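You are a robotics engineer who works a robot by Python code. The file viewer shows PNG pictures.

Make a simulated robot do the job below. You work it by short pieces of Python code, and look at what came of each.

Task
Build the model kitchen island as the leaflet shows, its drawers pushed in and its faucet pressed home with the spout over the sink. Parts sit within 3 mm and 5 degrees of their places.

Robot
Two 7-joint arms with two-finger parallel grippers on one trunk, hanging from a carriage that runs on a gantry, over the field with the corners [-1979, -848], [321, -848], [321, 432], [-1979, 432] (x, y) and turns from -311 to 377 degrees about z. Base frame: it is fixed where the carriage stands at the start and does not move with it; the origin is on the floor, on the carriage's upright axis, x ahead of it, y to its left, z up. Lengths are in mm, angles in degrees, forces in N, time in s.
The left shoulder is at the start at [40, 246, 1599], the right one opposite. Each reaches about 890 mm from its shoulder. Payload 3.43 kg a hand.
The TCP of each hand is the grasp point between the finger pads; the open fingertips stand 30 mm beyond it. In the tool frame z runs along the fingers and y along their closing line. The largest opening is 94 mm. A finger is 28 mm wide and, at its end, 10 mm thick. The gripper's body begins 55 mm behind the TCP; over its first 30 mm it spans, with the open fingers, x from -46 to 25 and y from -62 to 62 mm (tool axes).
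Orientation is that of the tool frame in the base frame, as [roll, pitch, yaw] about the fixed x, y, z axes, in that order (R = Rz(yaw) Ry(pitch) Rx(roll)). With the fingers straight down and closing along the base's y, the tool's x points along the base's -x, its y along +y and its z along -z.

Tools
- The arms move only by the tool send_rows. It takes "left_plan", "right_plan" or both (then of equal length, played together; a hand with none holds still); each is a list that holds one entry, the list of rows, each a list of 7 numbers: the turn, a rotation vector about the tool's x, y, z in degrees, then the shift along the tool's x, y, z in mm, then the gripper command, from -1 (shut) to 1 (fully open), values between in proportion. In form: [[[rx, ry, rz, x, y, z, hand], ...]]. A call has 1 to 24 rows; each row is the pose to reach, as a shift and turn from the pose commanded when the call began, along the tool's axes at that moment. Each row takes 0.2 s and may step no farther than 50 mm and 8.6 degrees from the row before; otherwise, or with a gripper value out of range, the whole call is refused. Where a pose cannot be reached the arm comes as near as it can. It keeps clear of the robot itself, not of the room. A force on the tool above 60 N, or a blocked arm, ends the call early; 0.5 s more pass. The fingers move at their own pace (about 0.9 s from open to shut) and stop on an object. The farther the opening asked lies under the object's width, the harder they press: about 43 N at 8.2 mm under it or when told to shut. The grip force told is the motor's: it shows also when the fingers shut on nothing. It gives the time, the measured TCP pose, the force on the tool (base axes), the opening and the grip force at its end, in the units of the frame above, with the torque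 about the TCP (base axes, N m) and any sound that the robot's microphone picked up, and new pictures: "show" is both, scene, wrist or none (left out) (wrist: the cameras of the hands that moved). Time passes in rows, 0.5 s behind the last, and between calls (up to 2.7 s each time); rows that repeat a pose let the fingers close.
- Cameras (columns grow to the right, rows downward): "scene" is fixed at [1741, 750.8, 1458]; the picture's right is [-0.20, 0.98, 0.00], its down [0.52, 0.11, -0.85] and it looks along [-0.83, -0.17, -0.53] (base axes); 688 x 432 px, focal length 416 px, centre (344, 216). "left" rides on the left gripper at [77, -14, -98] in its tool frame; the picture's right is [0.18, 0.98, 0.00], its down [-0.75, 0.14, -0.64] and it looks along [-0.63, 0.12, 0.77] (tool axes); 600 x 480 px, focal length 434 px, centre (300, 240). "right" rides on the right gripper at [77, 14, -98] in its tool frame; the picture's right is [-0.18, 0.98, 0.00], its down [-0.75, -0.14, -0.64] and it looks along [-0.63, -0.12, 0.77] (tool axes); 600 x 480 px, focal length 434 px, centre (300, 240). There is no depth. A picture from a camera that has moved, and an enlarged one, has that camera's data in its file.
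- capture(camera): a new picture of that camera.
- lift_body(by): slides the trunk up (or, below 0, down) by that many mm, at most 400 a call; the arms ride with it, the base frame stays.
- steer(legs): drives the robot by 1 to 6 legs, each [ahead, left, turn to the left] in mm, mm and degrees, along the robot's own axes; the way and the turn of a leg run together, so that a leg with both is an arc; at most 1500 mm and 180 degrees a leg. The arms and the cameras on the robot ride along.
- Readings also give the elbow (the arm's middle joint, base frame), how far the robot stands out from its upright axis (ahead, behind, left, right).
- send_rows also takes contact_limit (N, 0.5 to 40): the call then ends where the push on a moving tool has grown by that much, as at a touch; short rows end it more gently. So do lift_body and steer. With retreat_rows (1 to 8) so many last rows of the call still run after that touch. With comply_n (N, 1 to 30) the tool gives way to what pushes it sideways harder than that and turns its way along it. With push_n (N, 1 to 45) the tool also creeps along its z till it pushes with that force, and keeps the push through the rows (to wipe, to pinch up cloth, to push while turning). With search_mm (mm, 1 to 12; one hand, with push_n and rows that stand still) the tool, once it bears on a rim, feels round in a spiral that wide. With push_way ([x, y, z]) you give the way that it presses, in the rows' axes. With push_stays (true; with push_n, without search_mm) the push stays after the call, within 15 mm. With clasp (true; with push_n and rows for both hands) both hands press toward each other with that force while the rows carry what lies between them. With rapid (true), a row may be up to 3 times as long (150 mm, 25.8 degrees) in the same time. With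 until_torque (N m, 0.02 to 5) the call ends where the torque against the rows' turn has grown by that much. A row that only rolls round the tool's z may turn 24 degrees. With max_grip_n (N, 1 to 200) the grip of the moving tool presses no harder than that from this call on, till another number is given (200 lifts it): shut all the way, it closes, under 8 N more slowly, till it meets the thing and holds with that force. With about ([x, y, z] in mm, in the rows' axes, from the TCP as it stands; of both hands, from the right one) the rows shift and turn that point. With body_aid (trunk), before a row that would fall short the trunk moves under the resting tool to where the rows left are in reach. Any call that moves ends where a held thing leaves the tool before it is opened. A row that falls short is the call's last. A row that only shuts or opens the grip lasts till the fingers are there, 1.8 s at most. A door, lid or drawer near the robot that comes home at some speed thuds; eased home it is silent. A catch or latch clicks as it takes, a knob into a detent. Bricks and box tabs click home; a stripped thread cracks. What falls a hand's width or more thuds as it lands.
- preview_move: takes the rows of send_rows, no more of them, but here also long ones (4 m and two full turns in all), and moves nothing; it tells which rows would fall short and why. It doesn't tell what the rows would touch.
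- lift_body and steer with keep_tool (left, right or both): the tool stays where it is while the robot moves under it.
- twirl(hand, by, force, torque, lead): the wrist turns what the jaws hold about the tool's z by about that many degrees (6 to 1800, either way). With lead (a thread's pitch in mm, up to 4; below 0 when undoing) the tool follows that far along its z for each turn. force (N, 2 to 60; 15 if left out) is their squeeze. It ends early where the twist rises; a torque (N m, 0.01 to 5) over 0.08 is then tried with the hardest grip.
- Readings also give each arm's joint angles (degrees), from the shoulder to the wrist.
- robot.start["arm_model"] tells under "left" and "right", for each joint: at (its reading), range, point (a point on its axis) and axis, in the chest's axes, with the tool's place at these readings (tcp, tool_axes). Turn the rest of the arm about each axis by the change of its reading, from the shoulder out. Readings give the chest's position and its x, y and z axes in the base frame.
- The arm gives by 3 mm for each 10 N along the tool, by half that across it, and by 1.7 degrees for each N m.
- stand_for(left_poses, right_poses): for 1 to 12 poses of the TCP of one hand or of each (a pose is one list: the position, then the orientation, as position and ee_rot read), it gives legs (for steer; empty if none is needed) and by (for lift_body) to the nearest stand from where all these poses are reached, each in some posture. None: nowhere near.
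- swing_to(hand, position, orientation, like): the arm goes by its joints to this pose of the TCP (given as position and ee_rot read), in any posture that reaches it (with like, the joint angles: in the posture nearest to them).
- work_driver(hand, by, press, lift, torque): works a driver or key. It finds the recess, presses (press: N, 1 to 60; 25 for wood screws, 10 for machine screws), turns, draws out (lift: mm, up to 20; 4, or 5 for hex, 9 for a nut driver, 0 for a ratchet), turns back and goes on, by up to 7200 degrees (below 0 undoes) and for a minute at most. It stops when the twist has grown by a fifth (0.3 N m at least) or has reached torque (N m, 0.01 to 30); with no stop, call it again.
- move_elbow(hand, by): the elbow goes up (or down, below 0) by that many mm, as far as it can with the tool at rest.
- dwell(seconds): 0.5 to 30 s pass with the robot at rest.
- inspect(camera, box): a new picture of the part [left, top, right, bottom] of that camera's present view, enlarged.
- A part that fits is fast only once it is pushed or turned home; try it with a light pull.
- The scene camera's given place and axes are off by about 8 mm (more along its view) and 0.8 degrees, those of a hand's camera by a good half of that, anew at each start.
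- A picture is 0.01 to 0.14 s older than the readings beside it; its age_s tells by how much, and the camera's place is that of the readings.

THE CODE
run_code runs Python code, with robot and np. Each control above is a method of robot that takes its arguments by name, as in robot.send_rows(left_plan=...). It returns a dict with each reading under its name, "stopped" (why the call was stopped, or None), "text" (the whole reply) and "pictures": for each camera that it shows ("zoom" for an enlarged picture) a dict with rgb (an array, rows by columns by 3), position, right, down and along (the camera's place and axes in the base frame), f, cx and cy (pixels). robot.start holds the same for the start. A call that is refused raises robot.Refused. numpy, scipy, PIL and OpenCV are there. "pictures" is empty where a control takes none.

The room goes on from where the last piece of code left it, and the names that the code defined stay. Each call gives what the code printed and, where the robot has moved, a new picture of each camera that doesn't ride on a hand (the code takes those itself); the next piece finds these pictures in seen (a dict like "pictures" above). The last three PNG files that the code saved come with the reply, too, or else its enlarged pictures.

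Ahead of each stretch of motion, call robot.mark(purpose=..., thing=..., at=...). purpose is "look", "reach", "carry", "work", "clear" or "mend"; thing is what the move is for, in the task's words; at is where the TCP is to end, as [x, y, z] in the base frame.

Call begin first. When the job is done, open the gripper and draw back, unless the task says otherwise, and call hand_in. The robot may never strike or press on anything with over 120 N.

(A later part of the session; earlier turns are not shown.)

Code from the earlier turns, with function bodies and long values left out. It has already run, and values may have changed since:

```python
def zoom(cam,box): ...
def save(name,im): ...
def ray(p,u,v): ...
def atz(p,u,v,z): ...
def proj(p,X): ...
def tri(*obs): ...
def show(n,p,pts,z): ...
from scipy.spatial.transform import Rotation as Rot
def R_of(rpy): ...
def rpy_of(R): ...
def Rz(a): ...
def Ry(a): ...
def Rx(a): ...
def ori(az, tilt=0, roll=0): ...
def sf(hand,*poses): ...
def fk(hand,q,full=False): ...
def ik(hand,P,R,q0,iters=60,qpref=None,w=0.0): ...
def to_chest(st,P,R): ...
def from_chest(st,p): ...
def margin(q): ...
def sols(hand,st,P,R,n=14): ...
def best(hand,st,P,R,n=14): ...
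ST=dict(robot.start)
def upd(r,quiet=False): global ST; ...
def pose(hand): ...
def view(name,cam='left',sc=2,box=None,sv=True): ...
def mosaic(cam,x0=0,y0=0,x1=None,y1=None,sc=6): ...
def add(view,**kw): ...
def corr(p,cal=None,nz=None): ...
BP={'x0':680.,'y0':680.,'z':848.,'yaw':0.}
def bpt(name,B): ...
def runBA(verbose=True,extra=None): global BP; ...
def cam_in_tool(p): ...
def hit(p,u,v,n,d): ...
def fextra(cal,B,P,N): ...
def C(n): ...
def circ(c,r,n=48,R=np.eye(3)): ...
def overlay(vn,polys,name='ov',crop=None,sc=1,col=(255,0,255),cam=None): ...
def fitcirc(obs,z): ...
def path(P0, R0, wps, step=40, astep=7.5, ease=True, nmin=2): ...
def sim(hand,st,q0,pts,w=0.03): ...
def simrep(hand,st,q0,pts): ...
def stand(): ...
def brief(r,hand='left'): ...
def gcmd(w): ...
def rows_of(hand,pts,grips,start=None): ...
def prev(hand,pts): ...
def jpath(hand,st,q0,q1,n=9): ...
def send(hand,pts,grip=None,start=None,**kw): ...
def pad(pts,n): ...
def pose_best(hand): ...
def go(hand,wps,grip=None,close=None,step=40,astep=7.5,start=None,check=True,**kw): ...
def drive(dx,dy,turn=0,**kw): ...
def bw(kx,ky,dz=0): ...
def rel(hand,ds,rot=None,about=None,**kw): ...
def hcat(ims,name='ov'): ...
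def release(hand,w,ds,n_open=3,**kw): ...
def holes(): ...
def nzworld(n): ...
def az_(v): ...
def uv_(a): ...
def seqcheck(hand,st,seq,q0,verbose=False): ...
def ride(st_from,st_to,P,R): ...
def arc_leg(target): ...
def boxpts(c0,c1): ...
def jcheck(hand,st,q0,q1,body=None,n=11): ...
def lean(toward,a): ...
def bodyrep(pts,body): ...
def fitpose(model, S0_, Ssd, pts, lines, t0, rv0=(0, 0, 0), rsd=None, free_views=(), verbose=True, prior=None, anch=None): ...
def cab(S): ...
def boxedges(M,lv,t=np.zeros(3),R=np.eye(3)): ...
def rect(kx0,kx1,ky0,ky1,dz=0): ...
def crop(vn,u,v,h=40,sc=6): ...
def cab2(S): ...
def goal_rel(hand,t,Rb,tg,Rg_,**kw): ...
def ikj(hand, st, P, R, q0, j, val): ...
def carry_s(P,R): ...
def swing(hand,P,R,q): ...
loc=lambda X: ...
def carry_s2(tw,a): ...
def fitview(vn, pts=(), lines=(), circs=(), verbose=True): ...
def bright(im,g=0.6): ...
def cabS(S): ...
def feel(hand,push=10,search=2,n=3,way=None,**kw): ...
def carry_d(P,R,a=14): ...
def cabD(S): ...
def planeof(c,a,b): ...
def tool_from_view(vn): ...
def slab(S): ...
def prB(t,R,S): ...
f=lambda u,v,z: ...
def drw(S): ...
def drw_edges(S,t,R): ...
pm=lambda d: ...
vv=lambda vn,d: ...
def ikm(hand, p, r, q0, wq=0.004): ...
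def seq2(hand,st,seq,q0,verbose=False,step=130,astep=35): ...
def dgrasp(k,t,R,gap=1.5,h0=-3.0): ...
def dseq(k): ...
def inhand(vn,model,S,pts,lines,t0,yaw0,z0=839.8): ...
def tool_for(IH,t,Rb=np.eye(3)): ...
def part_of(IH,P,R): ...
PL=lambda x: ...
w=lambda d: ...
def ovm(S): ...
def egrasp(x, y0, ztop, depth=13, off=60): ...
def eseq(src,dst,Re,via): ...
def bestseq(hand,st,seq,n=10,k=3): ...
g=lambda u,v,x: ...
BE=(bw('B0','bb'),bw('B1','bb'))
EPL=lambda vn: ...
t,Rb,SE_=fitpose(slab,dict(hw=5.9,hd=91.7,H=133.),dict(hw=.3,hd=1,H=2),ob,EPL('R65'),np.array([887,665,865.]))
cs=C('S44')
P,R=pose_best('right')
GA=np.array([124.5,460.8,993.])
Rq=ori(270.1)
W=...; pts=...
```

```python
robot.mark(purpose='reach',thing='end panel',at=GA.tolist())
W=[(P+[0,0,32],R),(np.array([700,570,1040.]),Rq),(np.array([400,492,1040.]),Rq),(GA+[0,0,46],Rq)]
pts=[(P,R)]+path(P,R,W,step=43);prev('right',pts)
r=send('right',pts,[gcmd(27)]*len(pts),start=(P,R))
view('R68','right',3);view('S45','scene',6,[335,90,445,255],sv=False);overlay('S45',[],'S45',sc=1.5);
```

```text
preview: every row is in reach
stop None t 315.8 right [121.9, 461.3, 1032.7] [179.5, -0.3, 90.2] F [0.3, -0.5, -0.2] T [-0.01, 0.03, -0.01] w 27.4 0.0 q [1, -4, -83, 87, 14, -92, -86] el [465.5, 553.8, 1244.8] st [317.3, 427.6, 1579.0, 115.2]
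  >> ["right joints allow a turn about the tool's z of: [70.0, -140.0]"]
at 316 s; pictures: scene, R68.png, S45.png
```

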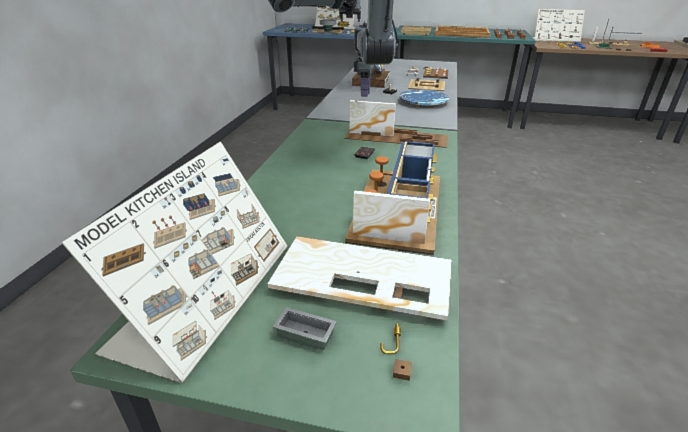

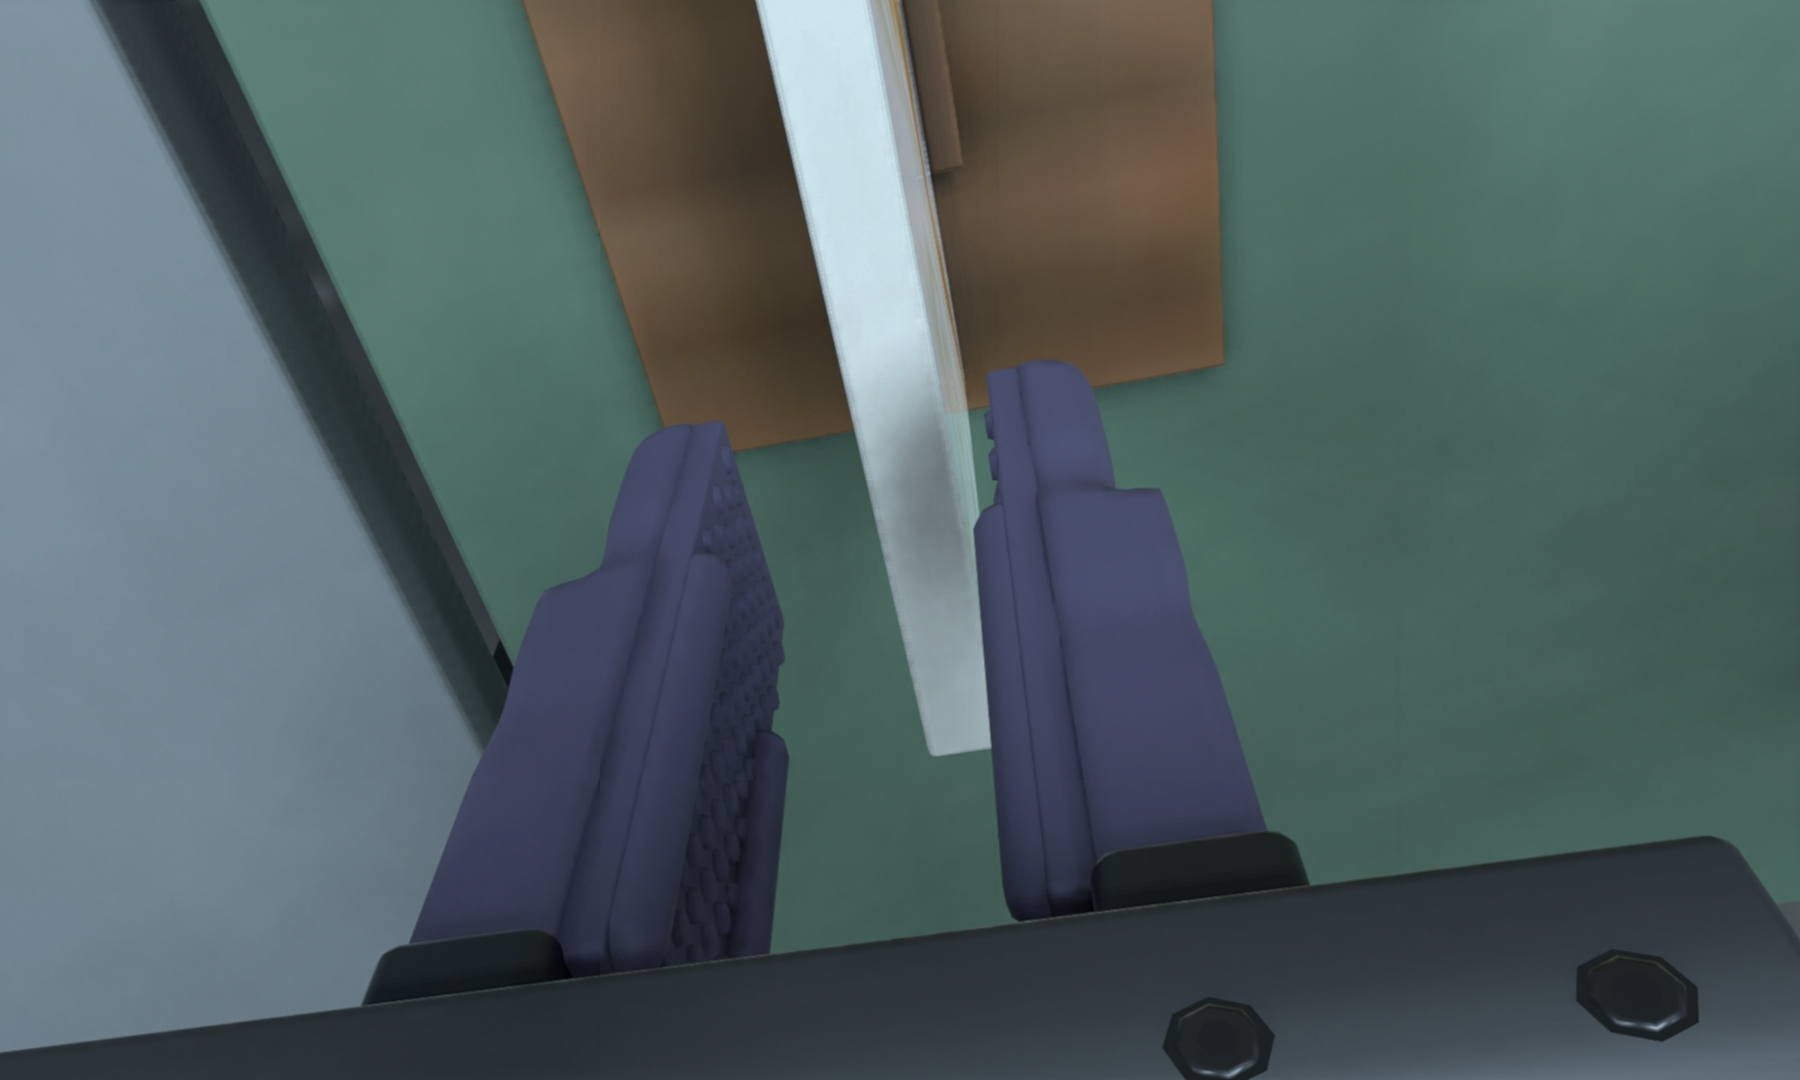

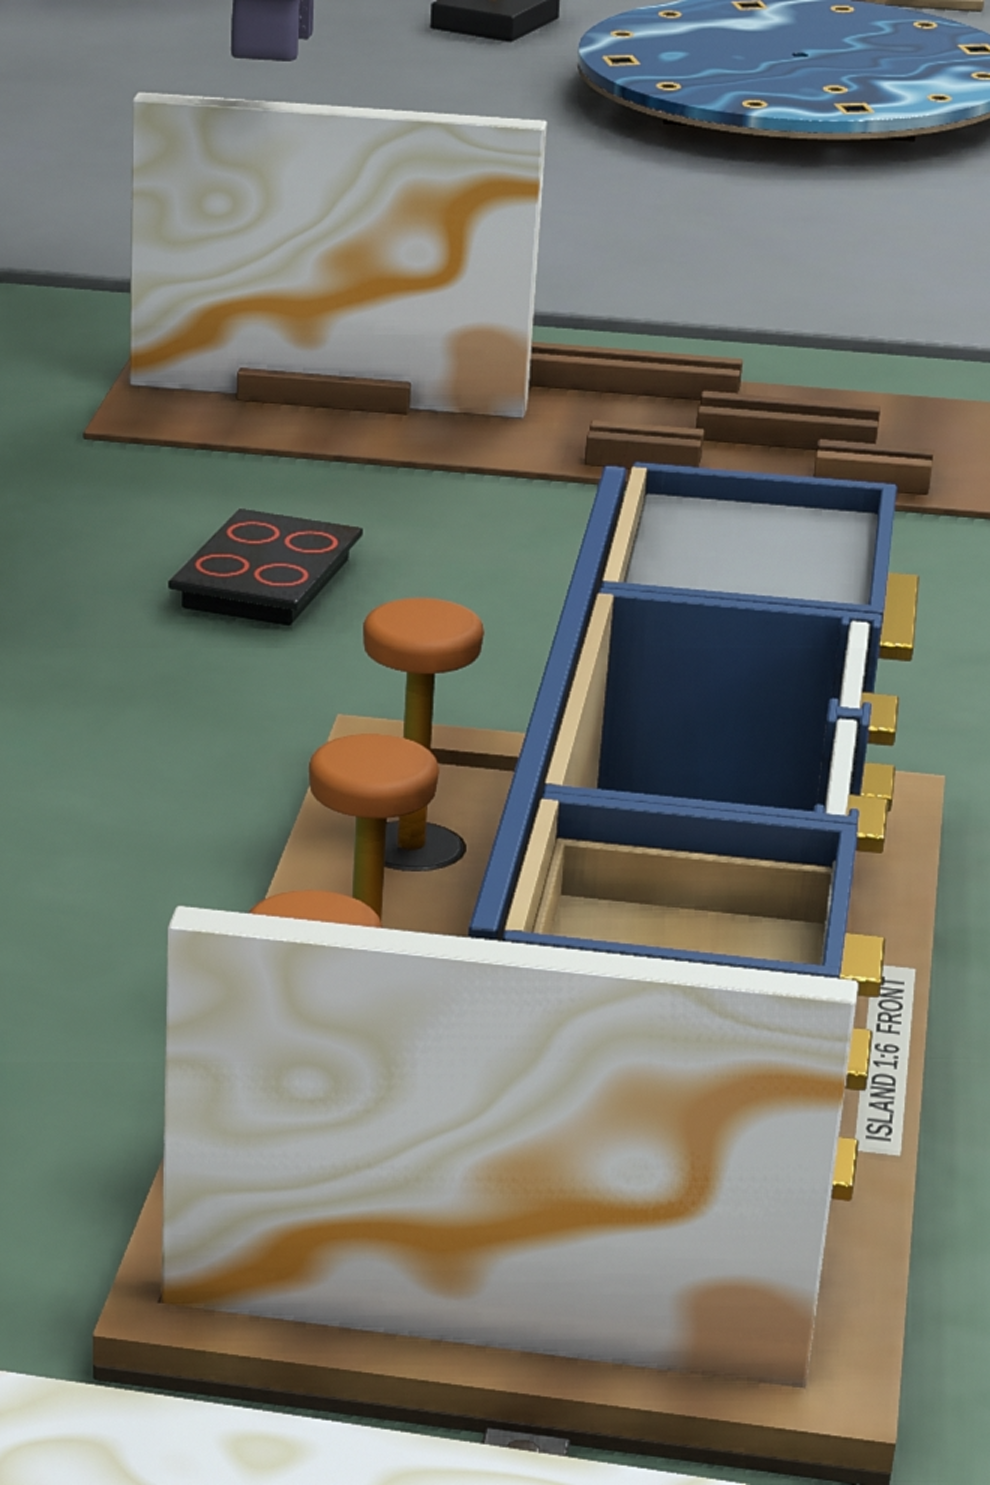

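```python
c=C('R68');pp=[atz(c,*uv,977) for uv in [(755,0),(930,757),(873,0),(945,420)]];print(np.round(pp,1))
tv,Rv=tool_from_view('R68');P,R=pose_best('right');print(tv,P)
xl=np.interp(460,[pp[1][1],pp[0][1]],[pp[1][0],pp[0][0]]);yawp=np.degrees(np.arctan2(pp[1][0]-pp[0][0],pp[0][1]-pp[1][1]));print(xl,yawp)
GA=np.array([xl+5.85,pp[1][1]+60.5,992.0]);print(GA)
assert abs(GA[0]-123.3)<3 and abs(GA[1]-460.6)<4
s=(tv,Rot.from_matrix([Rv,R]).mean().as_matrix())
r=go('right',[(GA,ori(270+yawp))],start=s,step=25,close=-1)
view('R69','right',3);view('S46','scene',6,[340,80,410,150],sv=False);overlay('S46',[],'S46',sc=2.5);
P,R=pose_best('right');print(P)
wps=[(P+[0,0,24],R),(P+[25,10,42],R),(np.array([330,555,1034.]),Rq),(np.array([460,622,1024.]),Rq),(np.array([494,634,1016.]),Rq)]
pts=path(P,R,wps);o=sim('right',stand(),ST['right_joint angles'],pts)
for t in o[::2]: print('    ',round(t[0],1),t[3].round().astype(int),t[2].round())
prev('right',pts)
```

```text
[[119.1 510.5 977. ]
 [119.  402.  977. ]
 [131.4 508.2 977. ]
 [130.9 458.8 977. ]]
[ 122.55217261  461.67555041 1032.45490112] [ 122.22608631  461.4877752  1032.57745056]
119.06340274507157 -0.05062492373598099
[124.91340275 462.53599316 992.        ]
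stop None t 317.4 right [125.0, 463.0, 993.5] [-179.7, 0.4, 89.9] F [0.2, 0.5, 0.5] T [-0.19, 0.01, 0.0] w 11.6 42.8 q [-1, -4, -80, 81, 12, -85, -86] el [474.1, 544.9, 1243.1] st [317.2, 427.6, 1579.0, 115.2]
  >> ["right joints allow a turn about the tool's z of: [50.0, -150.0]"]
[126.20870441 463.15104926 992.95981304]
     0.0 [  0  -3 -81  85  12 -88 -86] [ 475.  550. 1243.]
     0.0 [ -1   8 -81 100  13 -93 -86] [ 536.  574. 1239.]
     0.0 [ -4  20 -78 111  13 -91 -89] [ 607.  590. 1250.]
     0.1 [-11  31 -71 119  13 -87 -95] [ 678.  587. 1277.]
     0.0 [ -29   36  -50  124   11  -80 -108] [ 735.  535. 1315.]
     0.0 [ -49   23  -17  126   -4  -73 -123] [ 727.  420. 1350.]
     0.0 [ -53   13   -2  125  -17  -70 -128] [ 694.  375. 1357.]
  preview: every row is in reach
at 317 s; pictures: scene, R69.png, S46.png
```

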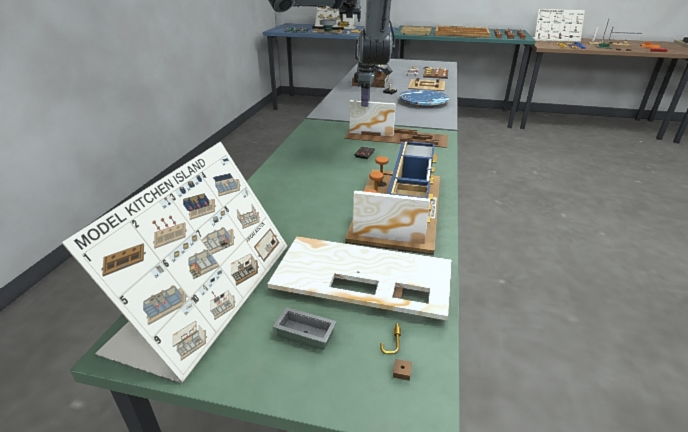

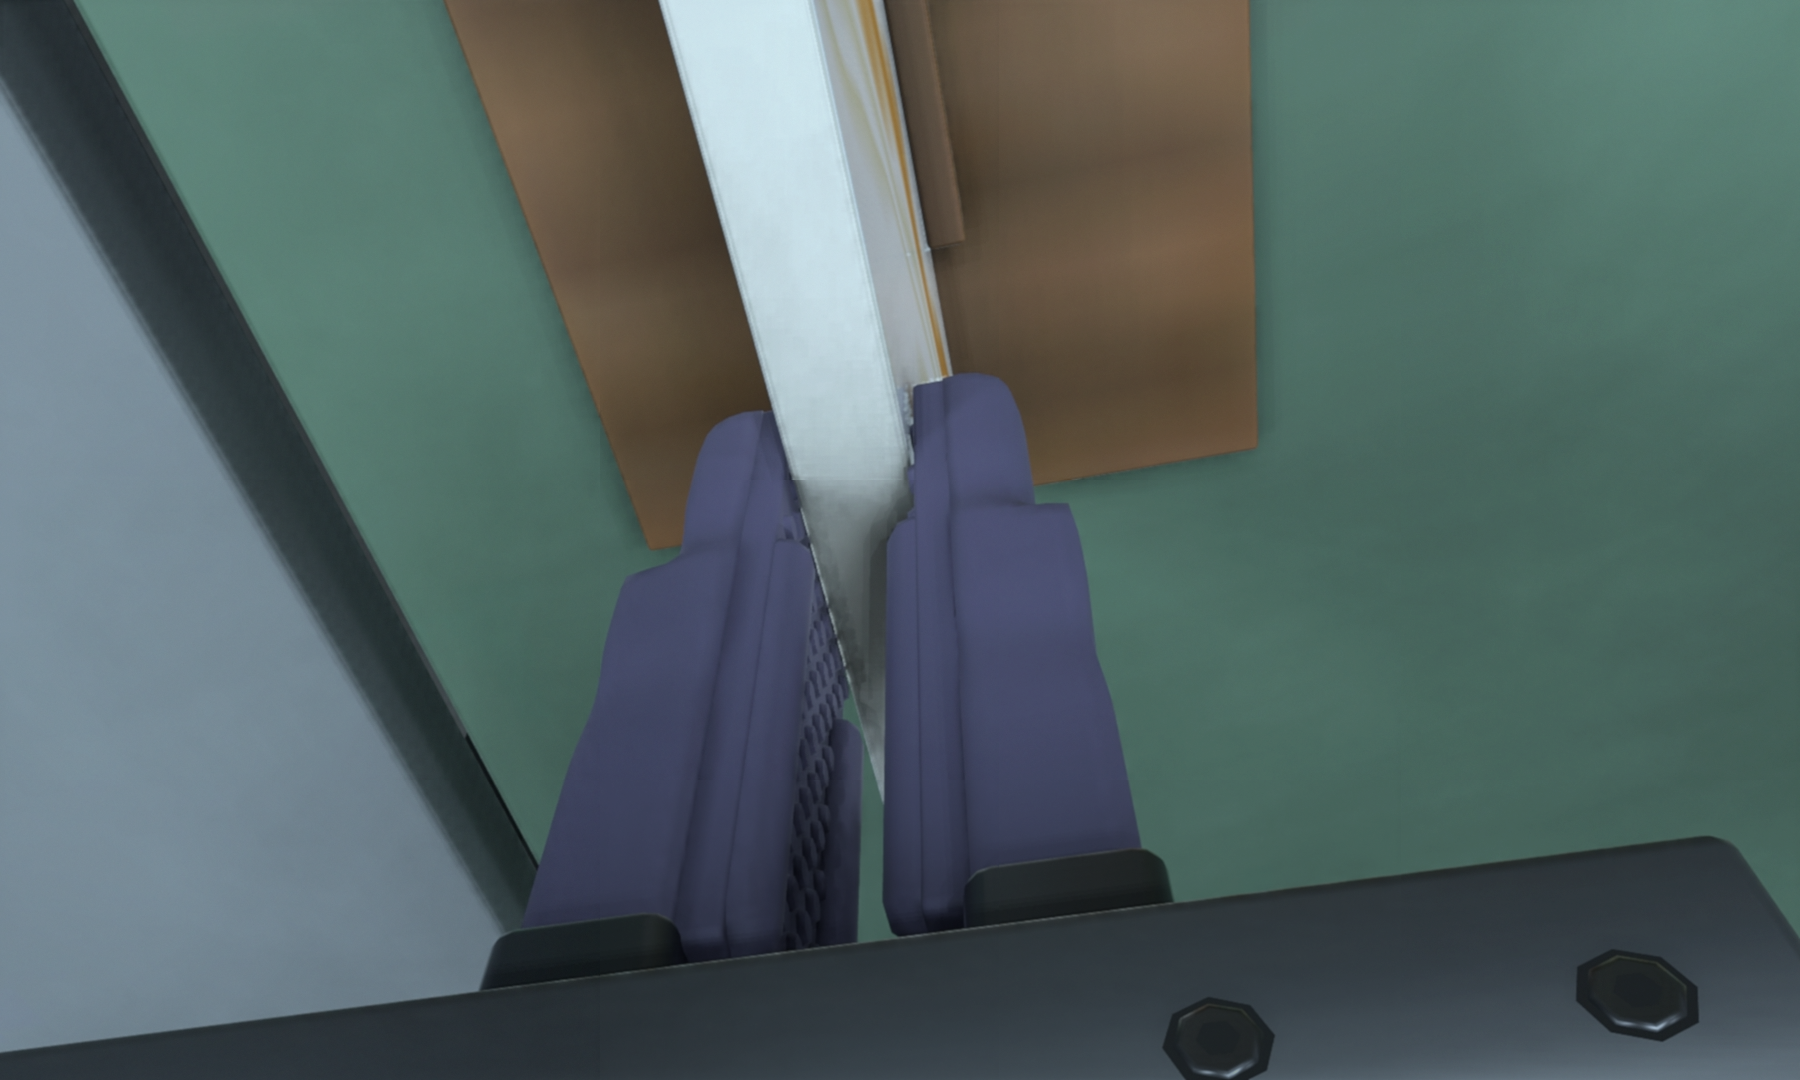

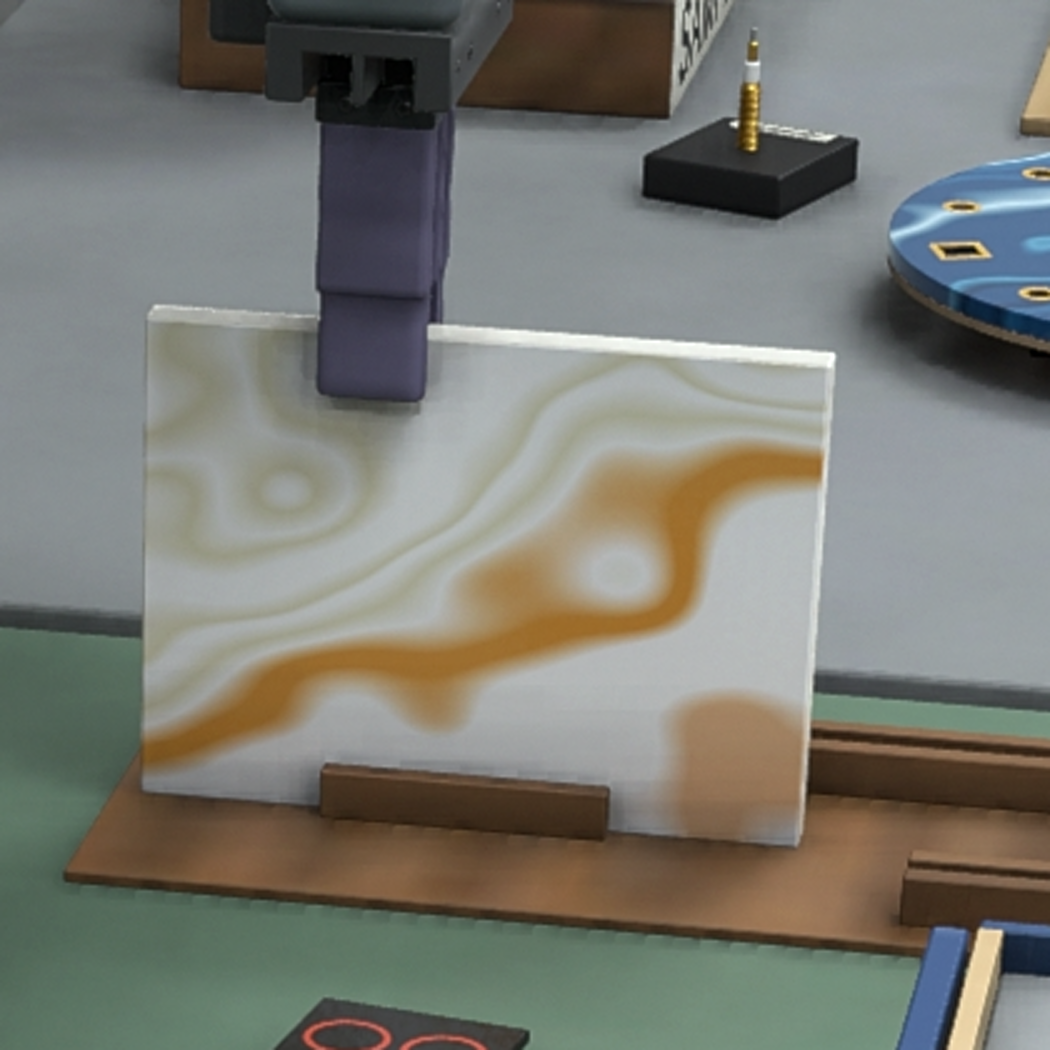

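```python
robot.mark(purpose='carry',thing='end panel',at=[508.1,634.5,995])
r=go('right',wps)
view('R70','right',3);view('S47','scene',6,[365,110,445,190],sv=False);overlay('S47',[],'S47',sc=2.7);print(pose_best('right')[0])
```

```text
stop None t 320.5 right [493.9, 632.4, 1013.5] [-179.8, -0.2, 90.1] F [-0.2, 0.5, -1.4] T [-0.03, -0.03, -0.01] w 11.5 43.1 q [-53, 14, -3, 124, -16, -69, -127] el [697.8, 382.0, 1358.5] st [317.3, 427.5, 1579.7, 115.2]
  >> ["right joints allow a turn about the tool's z of: [70.0, -120.0]"]
[ 493.9059967   632.55281206 1013.47946361]
at 320 s; pictures: scene, R70.png, S47.png
```

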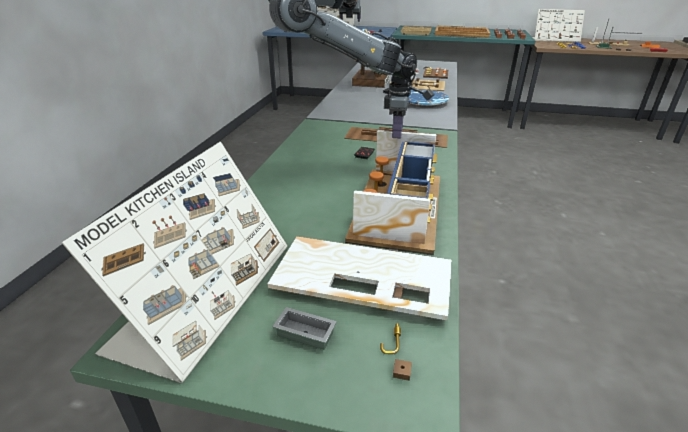

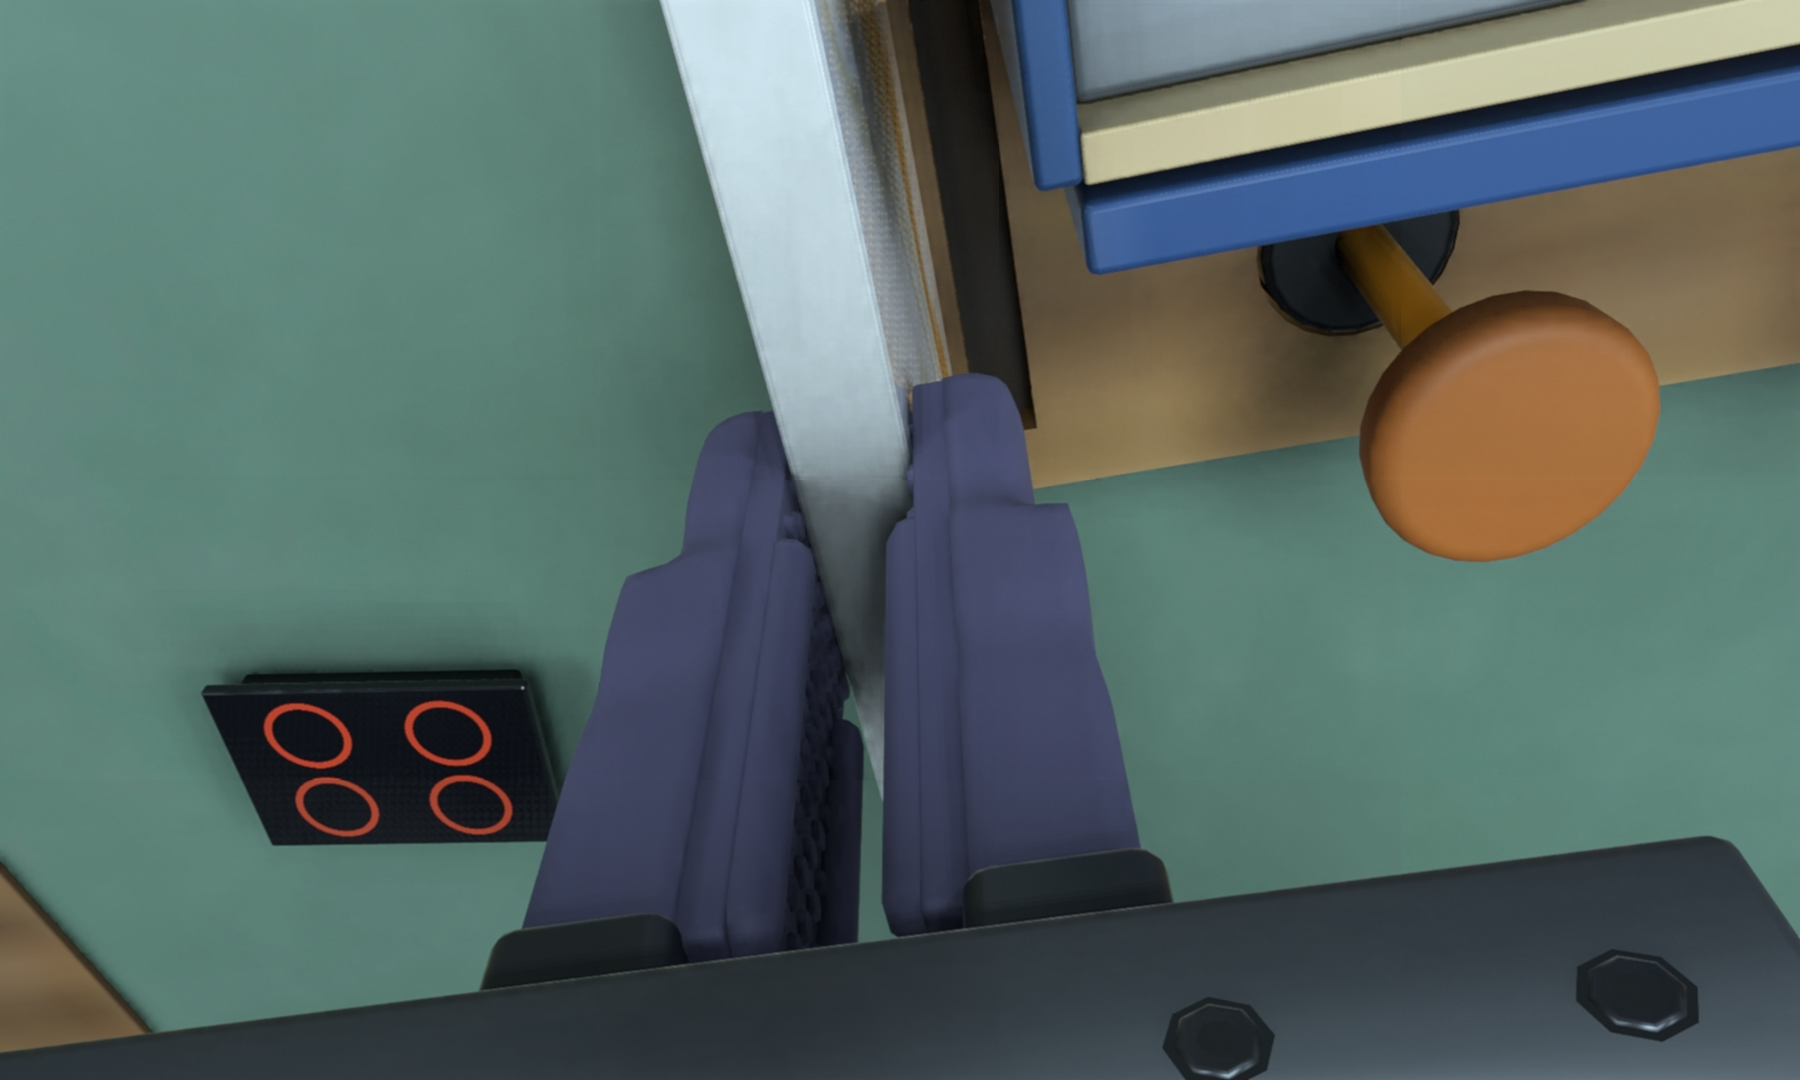

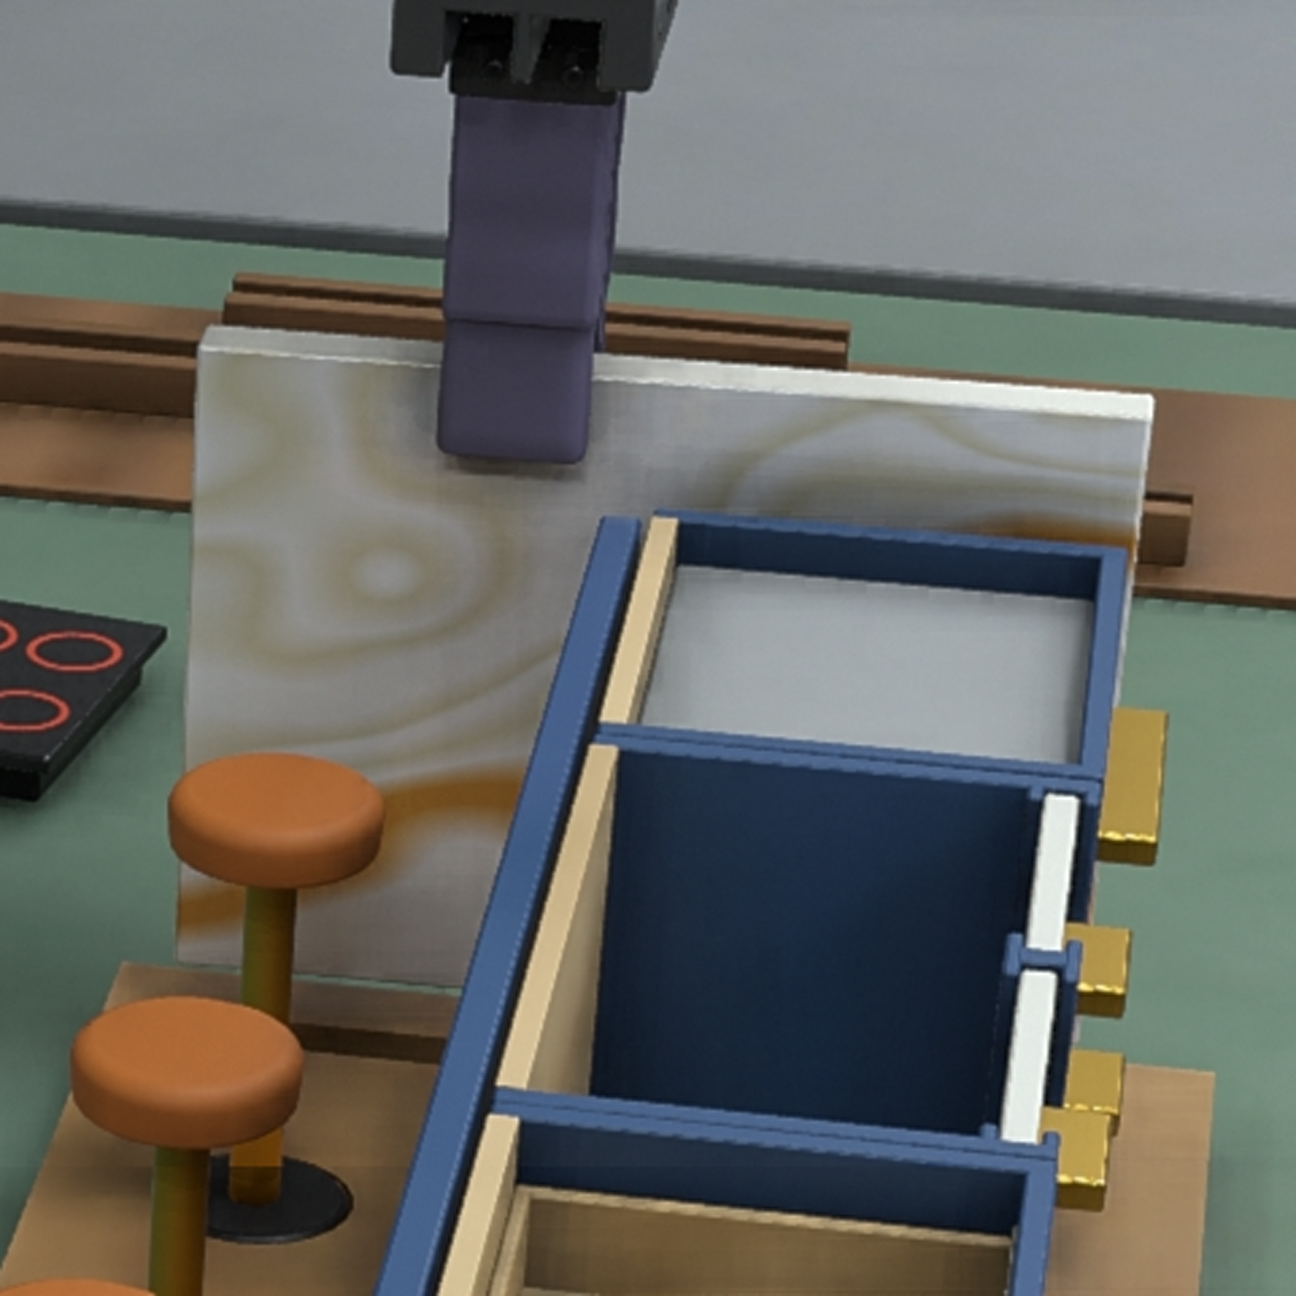

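```python
cs=C('PM');print([atz(cs,706+u/3,300+v/3,BP['z']).round(1) for u,v in((239,764),(229,792),(1243,867),(1241,896),(179,708),(1392,831))],[bw(a,b).round(1) for a,b in(('ER0','eb'),('ER1','eb'),('ER0','ef'),('ER1','ef'),('B0','bb'),('B0','bf'))])
cs=C('S47');print('board corners',atz(cs,123/2.7,962/2.7,BP['z']).round(1),atz(cs,1215/2.7,1073/2.7,BP['z']).round(1))
E0=(bw('ER0','eb'),bw('ER0','ef'));E1=(bw('ER1','eb'),bw('ER1','ef'))
fitview('R70',[(bw('ER1','eb'),1037,427)],[E0+(908,0),E0+(968,373),E1+(978,0),BE+(1033,489),BE+(1358,436),BE+(1800,365)])
EPL=lambda vn:[(vn,'Tmf','Tmb',660,0),(vn,'Tmf','Tmb',884,800),(vn,'Tpf','Tpb',814,0),(vn,'Tpf','Tpb',907,450),(vn,'Bpf','Bpb',885,0),(vn,'Bpf','Bpb',952,375)]
ob=[('S47',k,u/2.7,v/2.7) for k,(u,v) in dict(Tpb=(198,348),Tmb=(208,325),Tpf=(1151,420),Tmf=(1153,396),Bpb=(176,959)).items()]
t,Rb,_=fitpose(slab,SE_,dict(hd=.3),ob,EPL('R70')+[('S47','Bpb','Bpf',455/2.7,986/2.7),('S47','Tpf','Bpf',1081/2.7,1020/2.7)],np.array([494,664,865.]))
```

```text
[array([502.6, 571.8, 856. ]), array([514.7, 571.9, 856. ]), array([502.7, 755.9, 856. ]), array([514.5, 756.1, 856. ]), array([481.4, 556.9, 856. ]), array([481.5, 781.7, 856. ])] [array([502.2, 571.6, 856. ]), array([514.3, 571.6, 856. ]), array([502. , 755.8, 856. ]), array([514.1, 755.8, 856. ]), array([482.6, 556.8, 856. ]), array([482.4, 781.3, 856. ])]
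board corners [481.8 556.9 856. ] [482.  781.8 856. ]
R70 noise [ 0.06  0.89  0.24 -0.04  0.01 -0.04] res [-0.6  1.7  0.5 -2.   0.4 -0.7  0.   1.8]
rms 0.6 []
t [492.75 661.98 866.35] +- [0.2  0.4  0.32] rv [0.44 0.53 0.15] +- [0.17 0.09 0.12] {'hd': 91.74} {}
at 320 s; pictures: none, as the robot has not moved
```

```python
r=goal_rel('right',t,Rb,np.array([508.1,663.9,859.5]),Rz(0.06),step=12)
view('R71','right',3);view('S48','scene',6,[365,120,445,190],sv=False);overlay('S48',[],'S48',sc=2.7);
```

```text
rot [-0.44 -0.53 -0.09] shift [15.35  1.92 -6.85]
stop None t 321.3 right [508.3, 635.4, 1007.6] [179.6, 0.2, 89.9] F [0.4, 0.2, -2.5] T [-0.08, 0.01, 0.0] w 11.5 42.8 q [-54, 12, 1, 123, -21, -68, -126] el [692.2, 372.6, 1356.0] st [317.3, 427.5, 1579.7, 115.2]
  >> ["right joints allow a turn about the tool's z of: [60.0, -120.0]"]
at 321 s; pictures: scene, R71.png, S48.png
```

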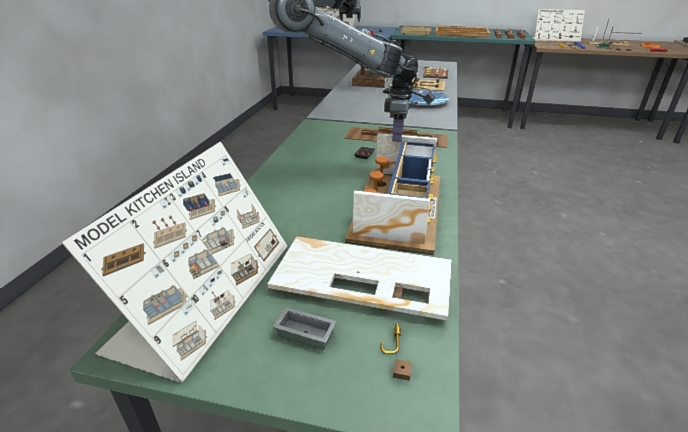

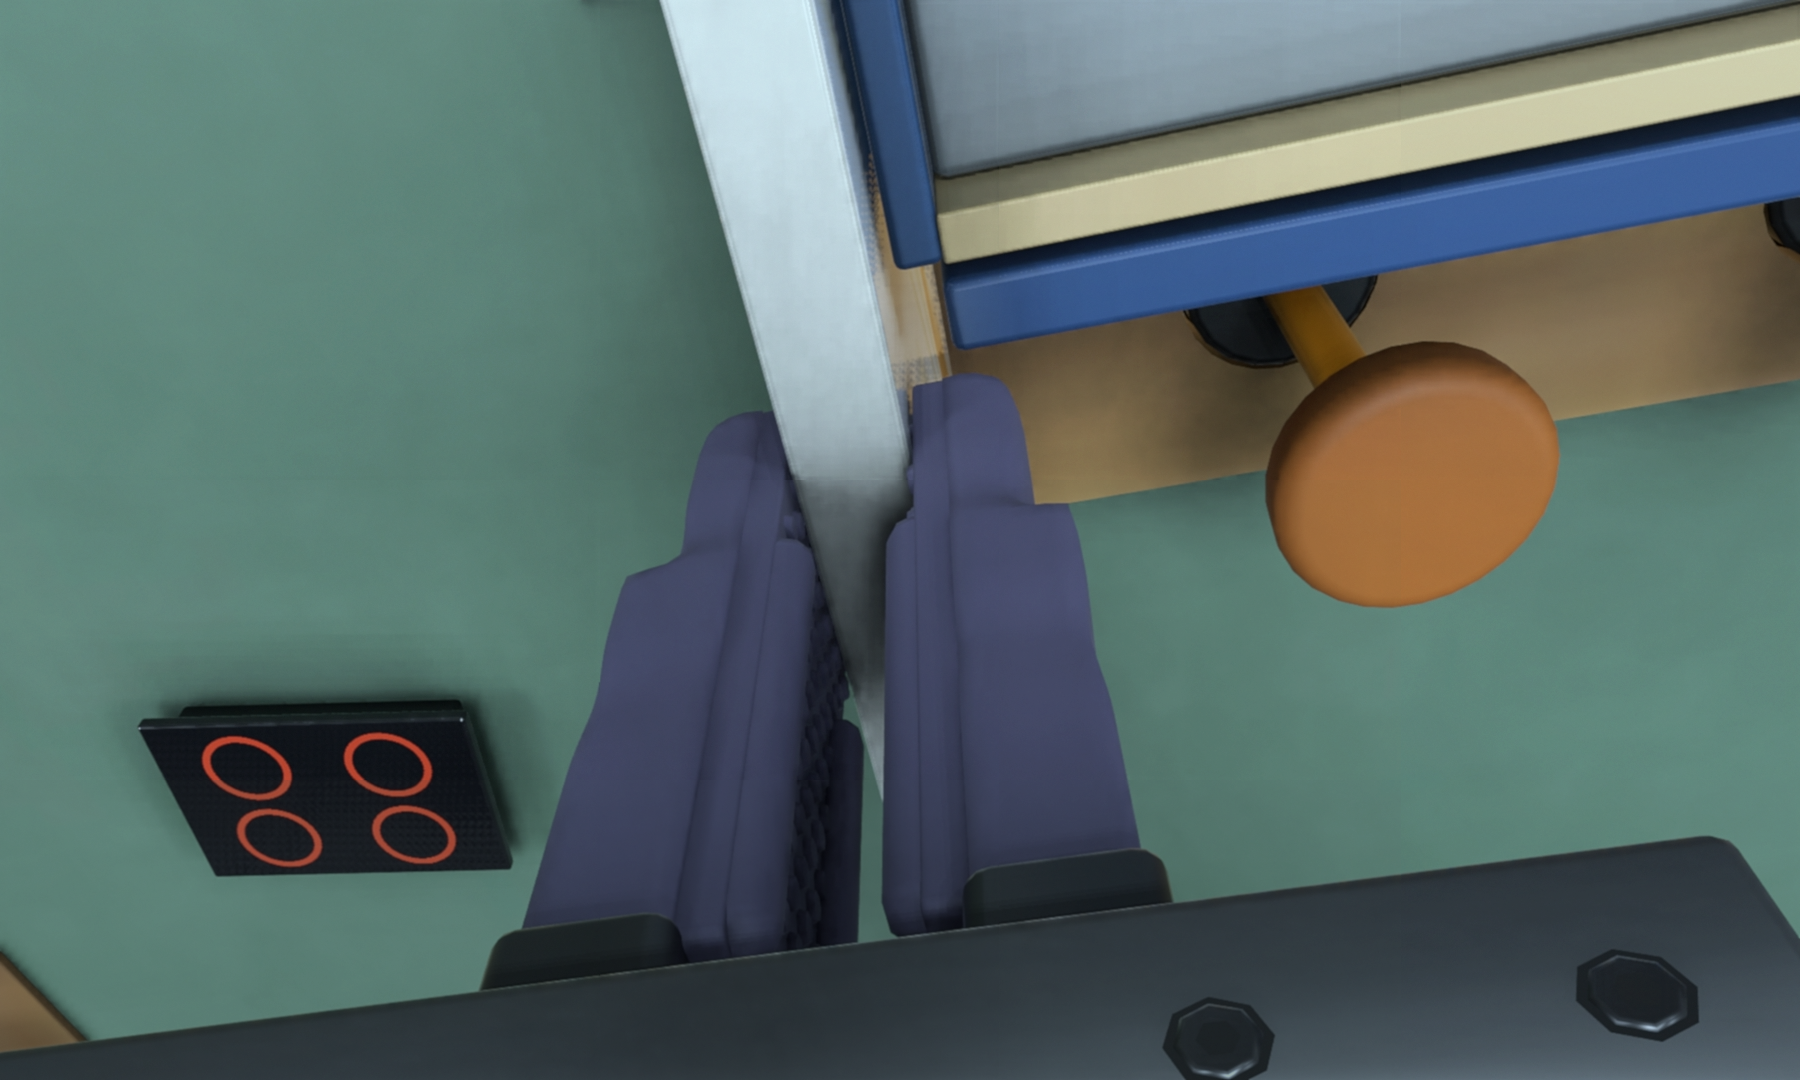

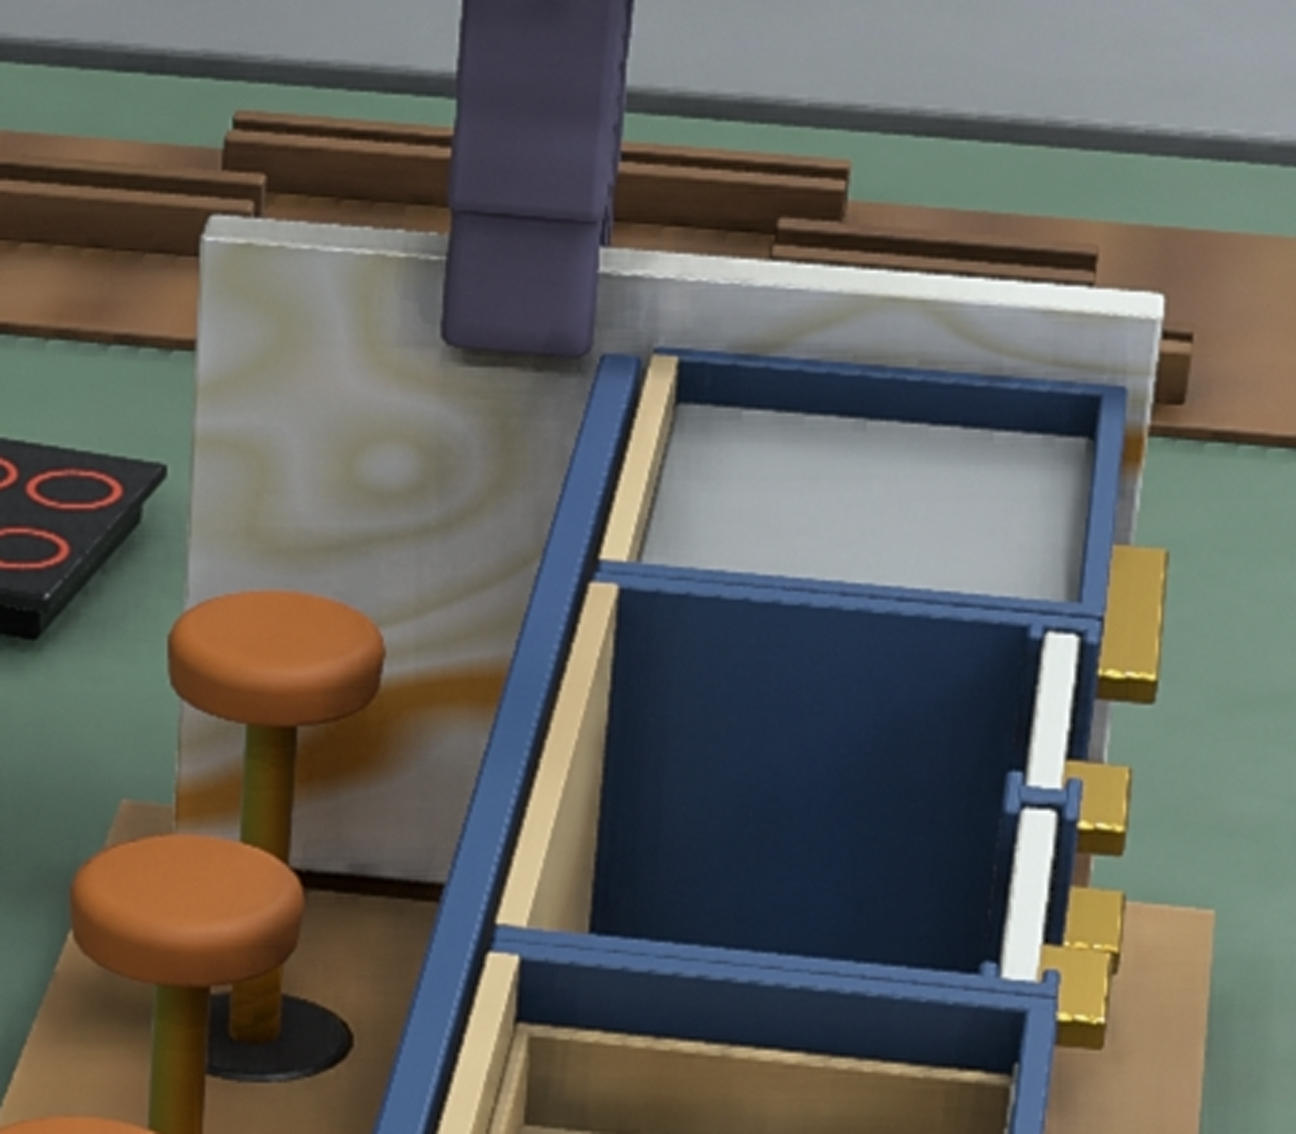

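```python
c=C('R70');A1=[atz(c,*uv,980.1) for uv in((1038,190),(1092,274),(1085,185),(1011,0))];print(np.round(A1,1))
stool=atz(c,1338,335,BP['z']+1)
fitview('R71',[(A1[0],897,268),(A1[1],957,349),(A1[2],946,264)],[(A1[0],A1[3],840,0),BE+(1067,503),BE+(1265,470),BE+(1800,381)],[(np.array([*atz(c,1510,430,941)[:2],941.]),0,0,0)][:0])
ob=[('S48',k,u/2.7,v/2.7) for k,(u,v) in dict(Tpb=(201,236),Tmb=(210,213),Tpf=(1163,319),Tmf=(1165,295)).items()]
t,Rb,_=fitpose(slab,SE_,dict(hd=.3),ob,EPL('R71')+[('S48','Bpb','Bpf',440/2.7,882/2.7),('S48','Bpb','Bpf',295/2.7,870/2.7),('S48','Tpf','Bpf',1093/2.7,880/2.7),('S48','Tpb','Bpb',175/2.7,830/2.7)],np.array([508,664,860.]))
z=view('R71z','right',6,[290,80,340,135],sv=False);overlay('R71z',[],'a',sc=3);
print([(t+Rb@np.array([sx*5.9,sy*91.75,0])).round(2) for sx in(1,-1) for sy in(1,-1)])
```

```text
[[516.  662.5 980.1]
 [520.5 653.1 980.1]
 [520.6 662.2 980.1]
 [515.6 679.8 980.1]]
R71 noise [-0.47  0.95  0.15 -0.03  0.   -0.03] res [ 0.8  0.4  1.   0.4 -1.1 -0.7  0.9 -1.  -0.4  1.2]
rms 0.7 []
t [508.66 664.45 860.53] +- [0.2  0.42 0.32] rv [ 0.07 -0.01  0.07] +- [0.19 0.09 0.13] {'hd': 91.87} {}
[array([514.44, 756.21, 860.64]), array([514.67, 572.71, 860.42]), array([502.64, 756.2 , 860.63]), array([502.87, 572.7 , 860.42])]
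at 321 s; pictures: a.png
```

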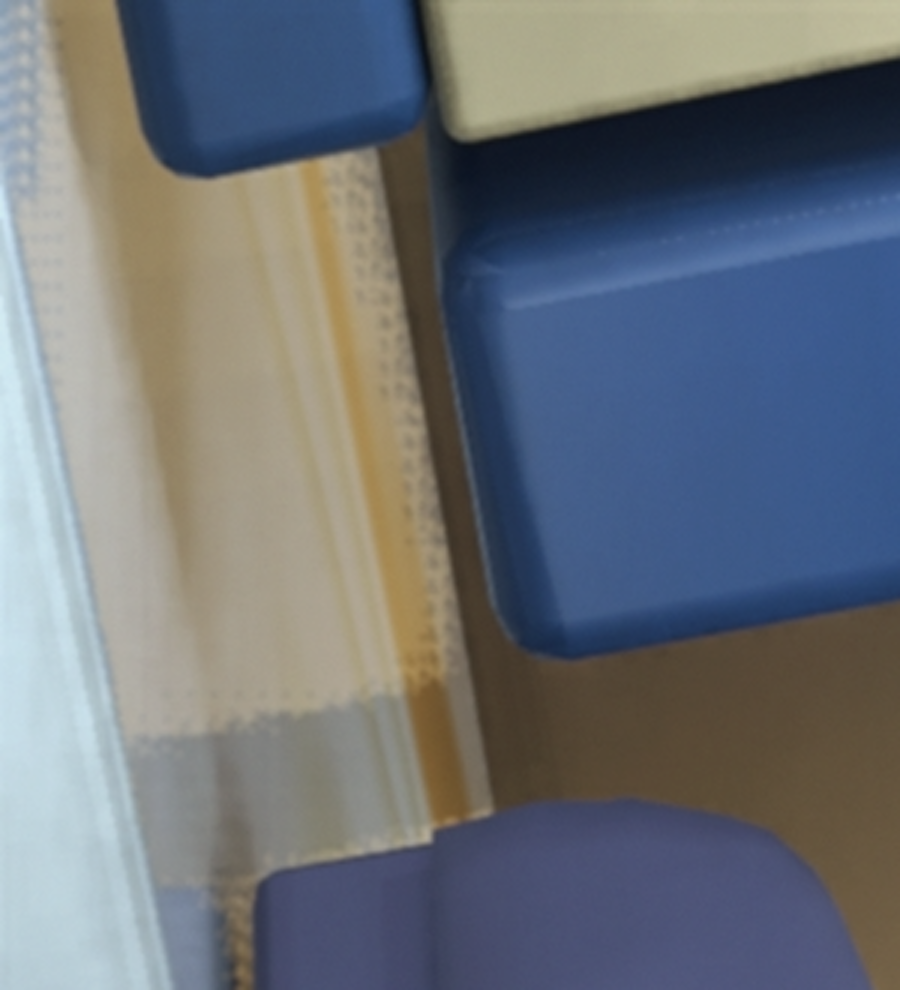

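```python
r=rel('right',[[-0.6,-0.6,-2.5],[-0.6,-0.6,-15.3]],step=4,contact_limit=10)
view('R72','right',3,sv=False);view('S49','scene',6,[365,120,445,190],sv=False);overlay('S49',[],'S49',sc=2.7);
```

```text
stop None t 322.9 right [506.3, 636.3, 994.9] [179.6, 0.3, 89.9] F [0.1, 1.0, 0.3] T [-0.14, -0.03, 0.0] w 11.5 42.7 q [-52, 14, -1, 120, -18, -66, -126] el [696.3, 384.7, 1353.7] st [317.3, 427.6, 1579.8, 115.2]
  >> ["right joints allow a turn about the tool's z of: [60.0, -120.0]"]
at 323 s; pictures: scene, S49.png
```

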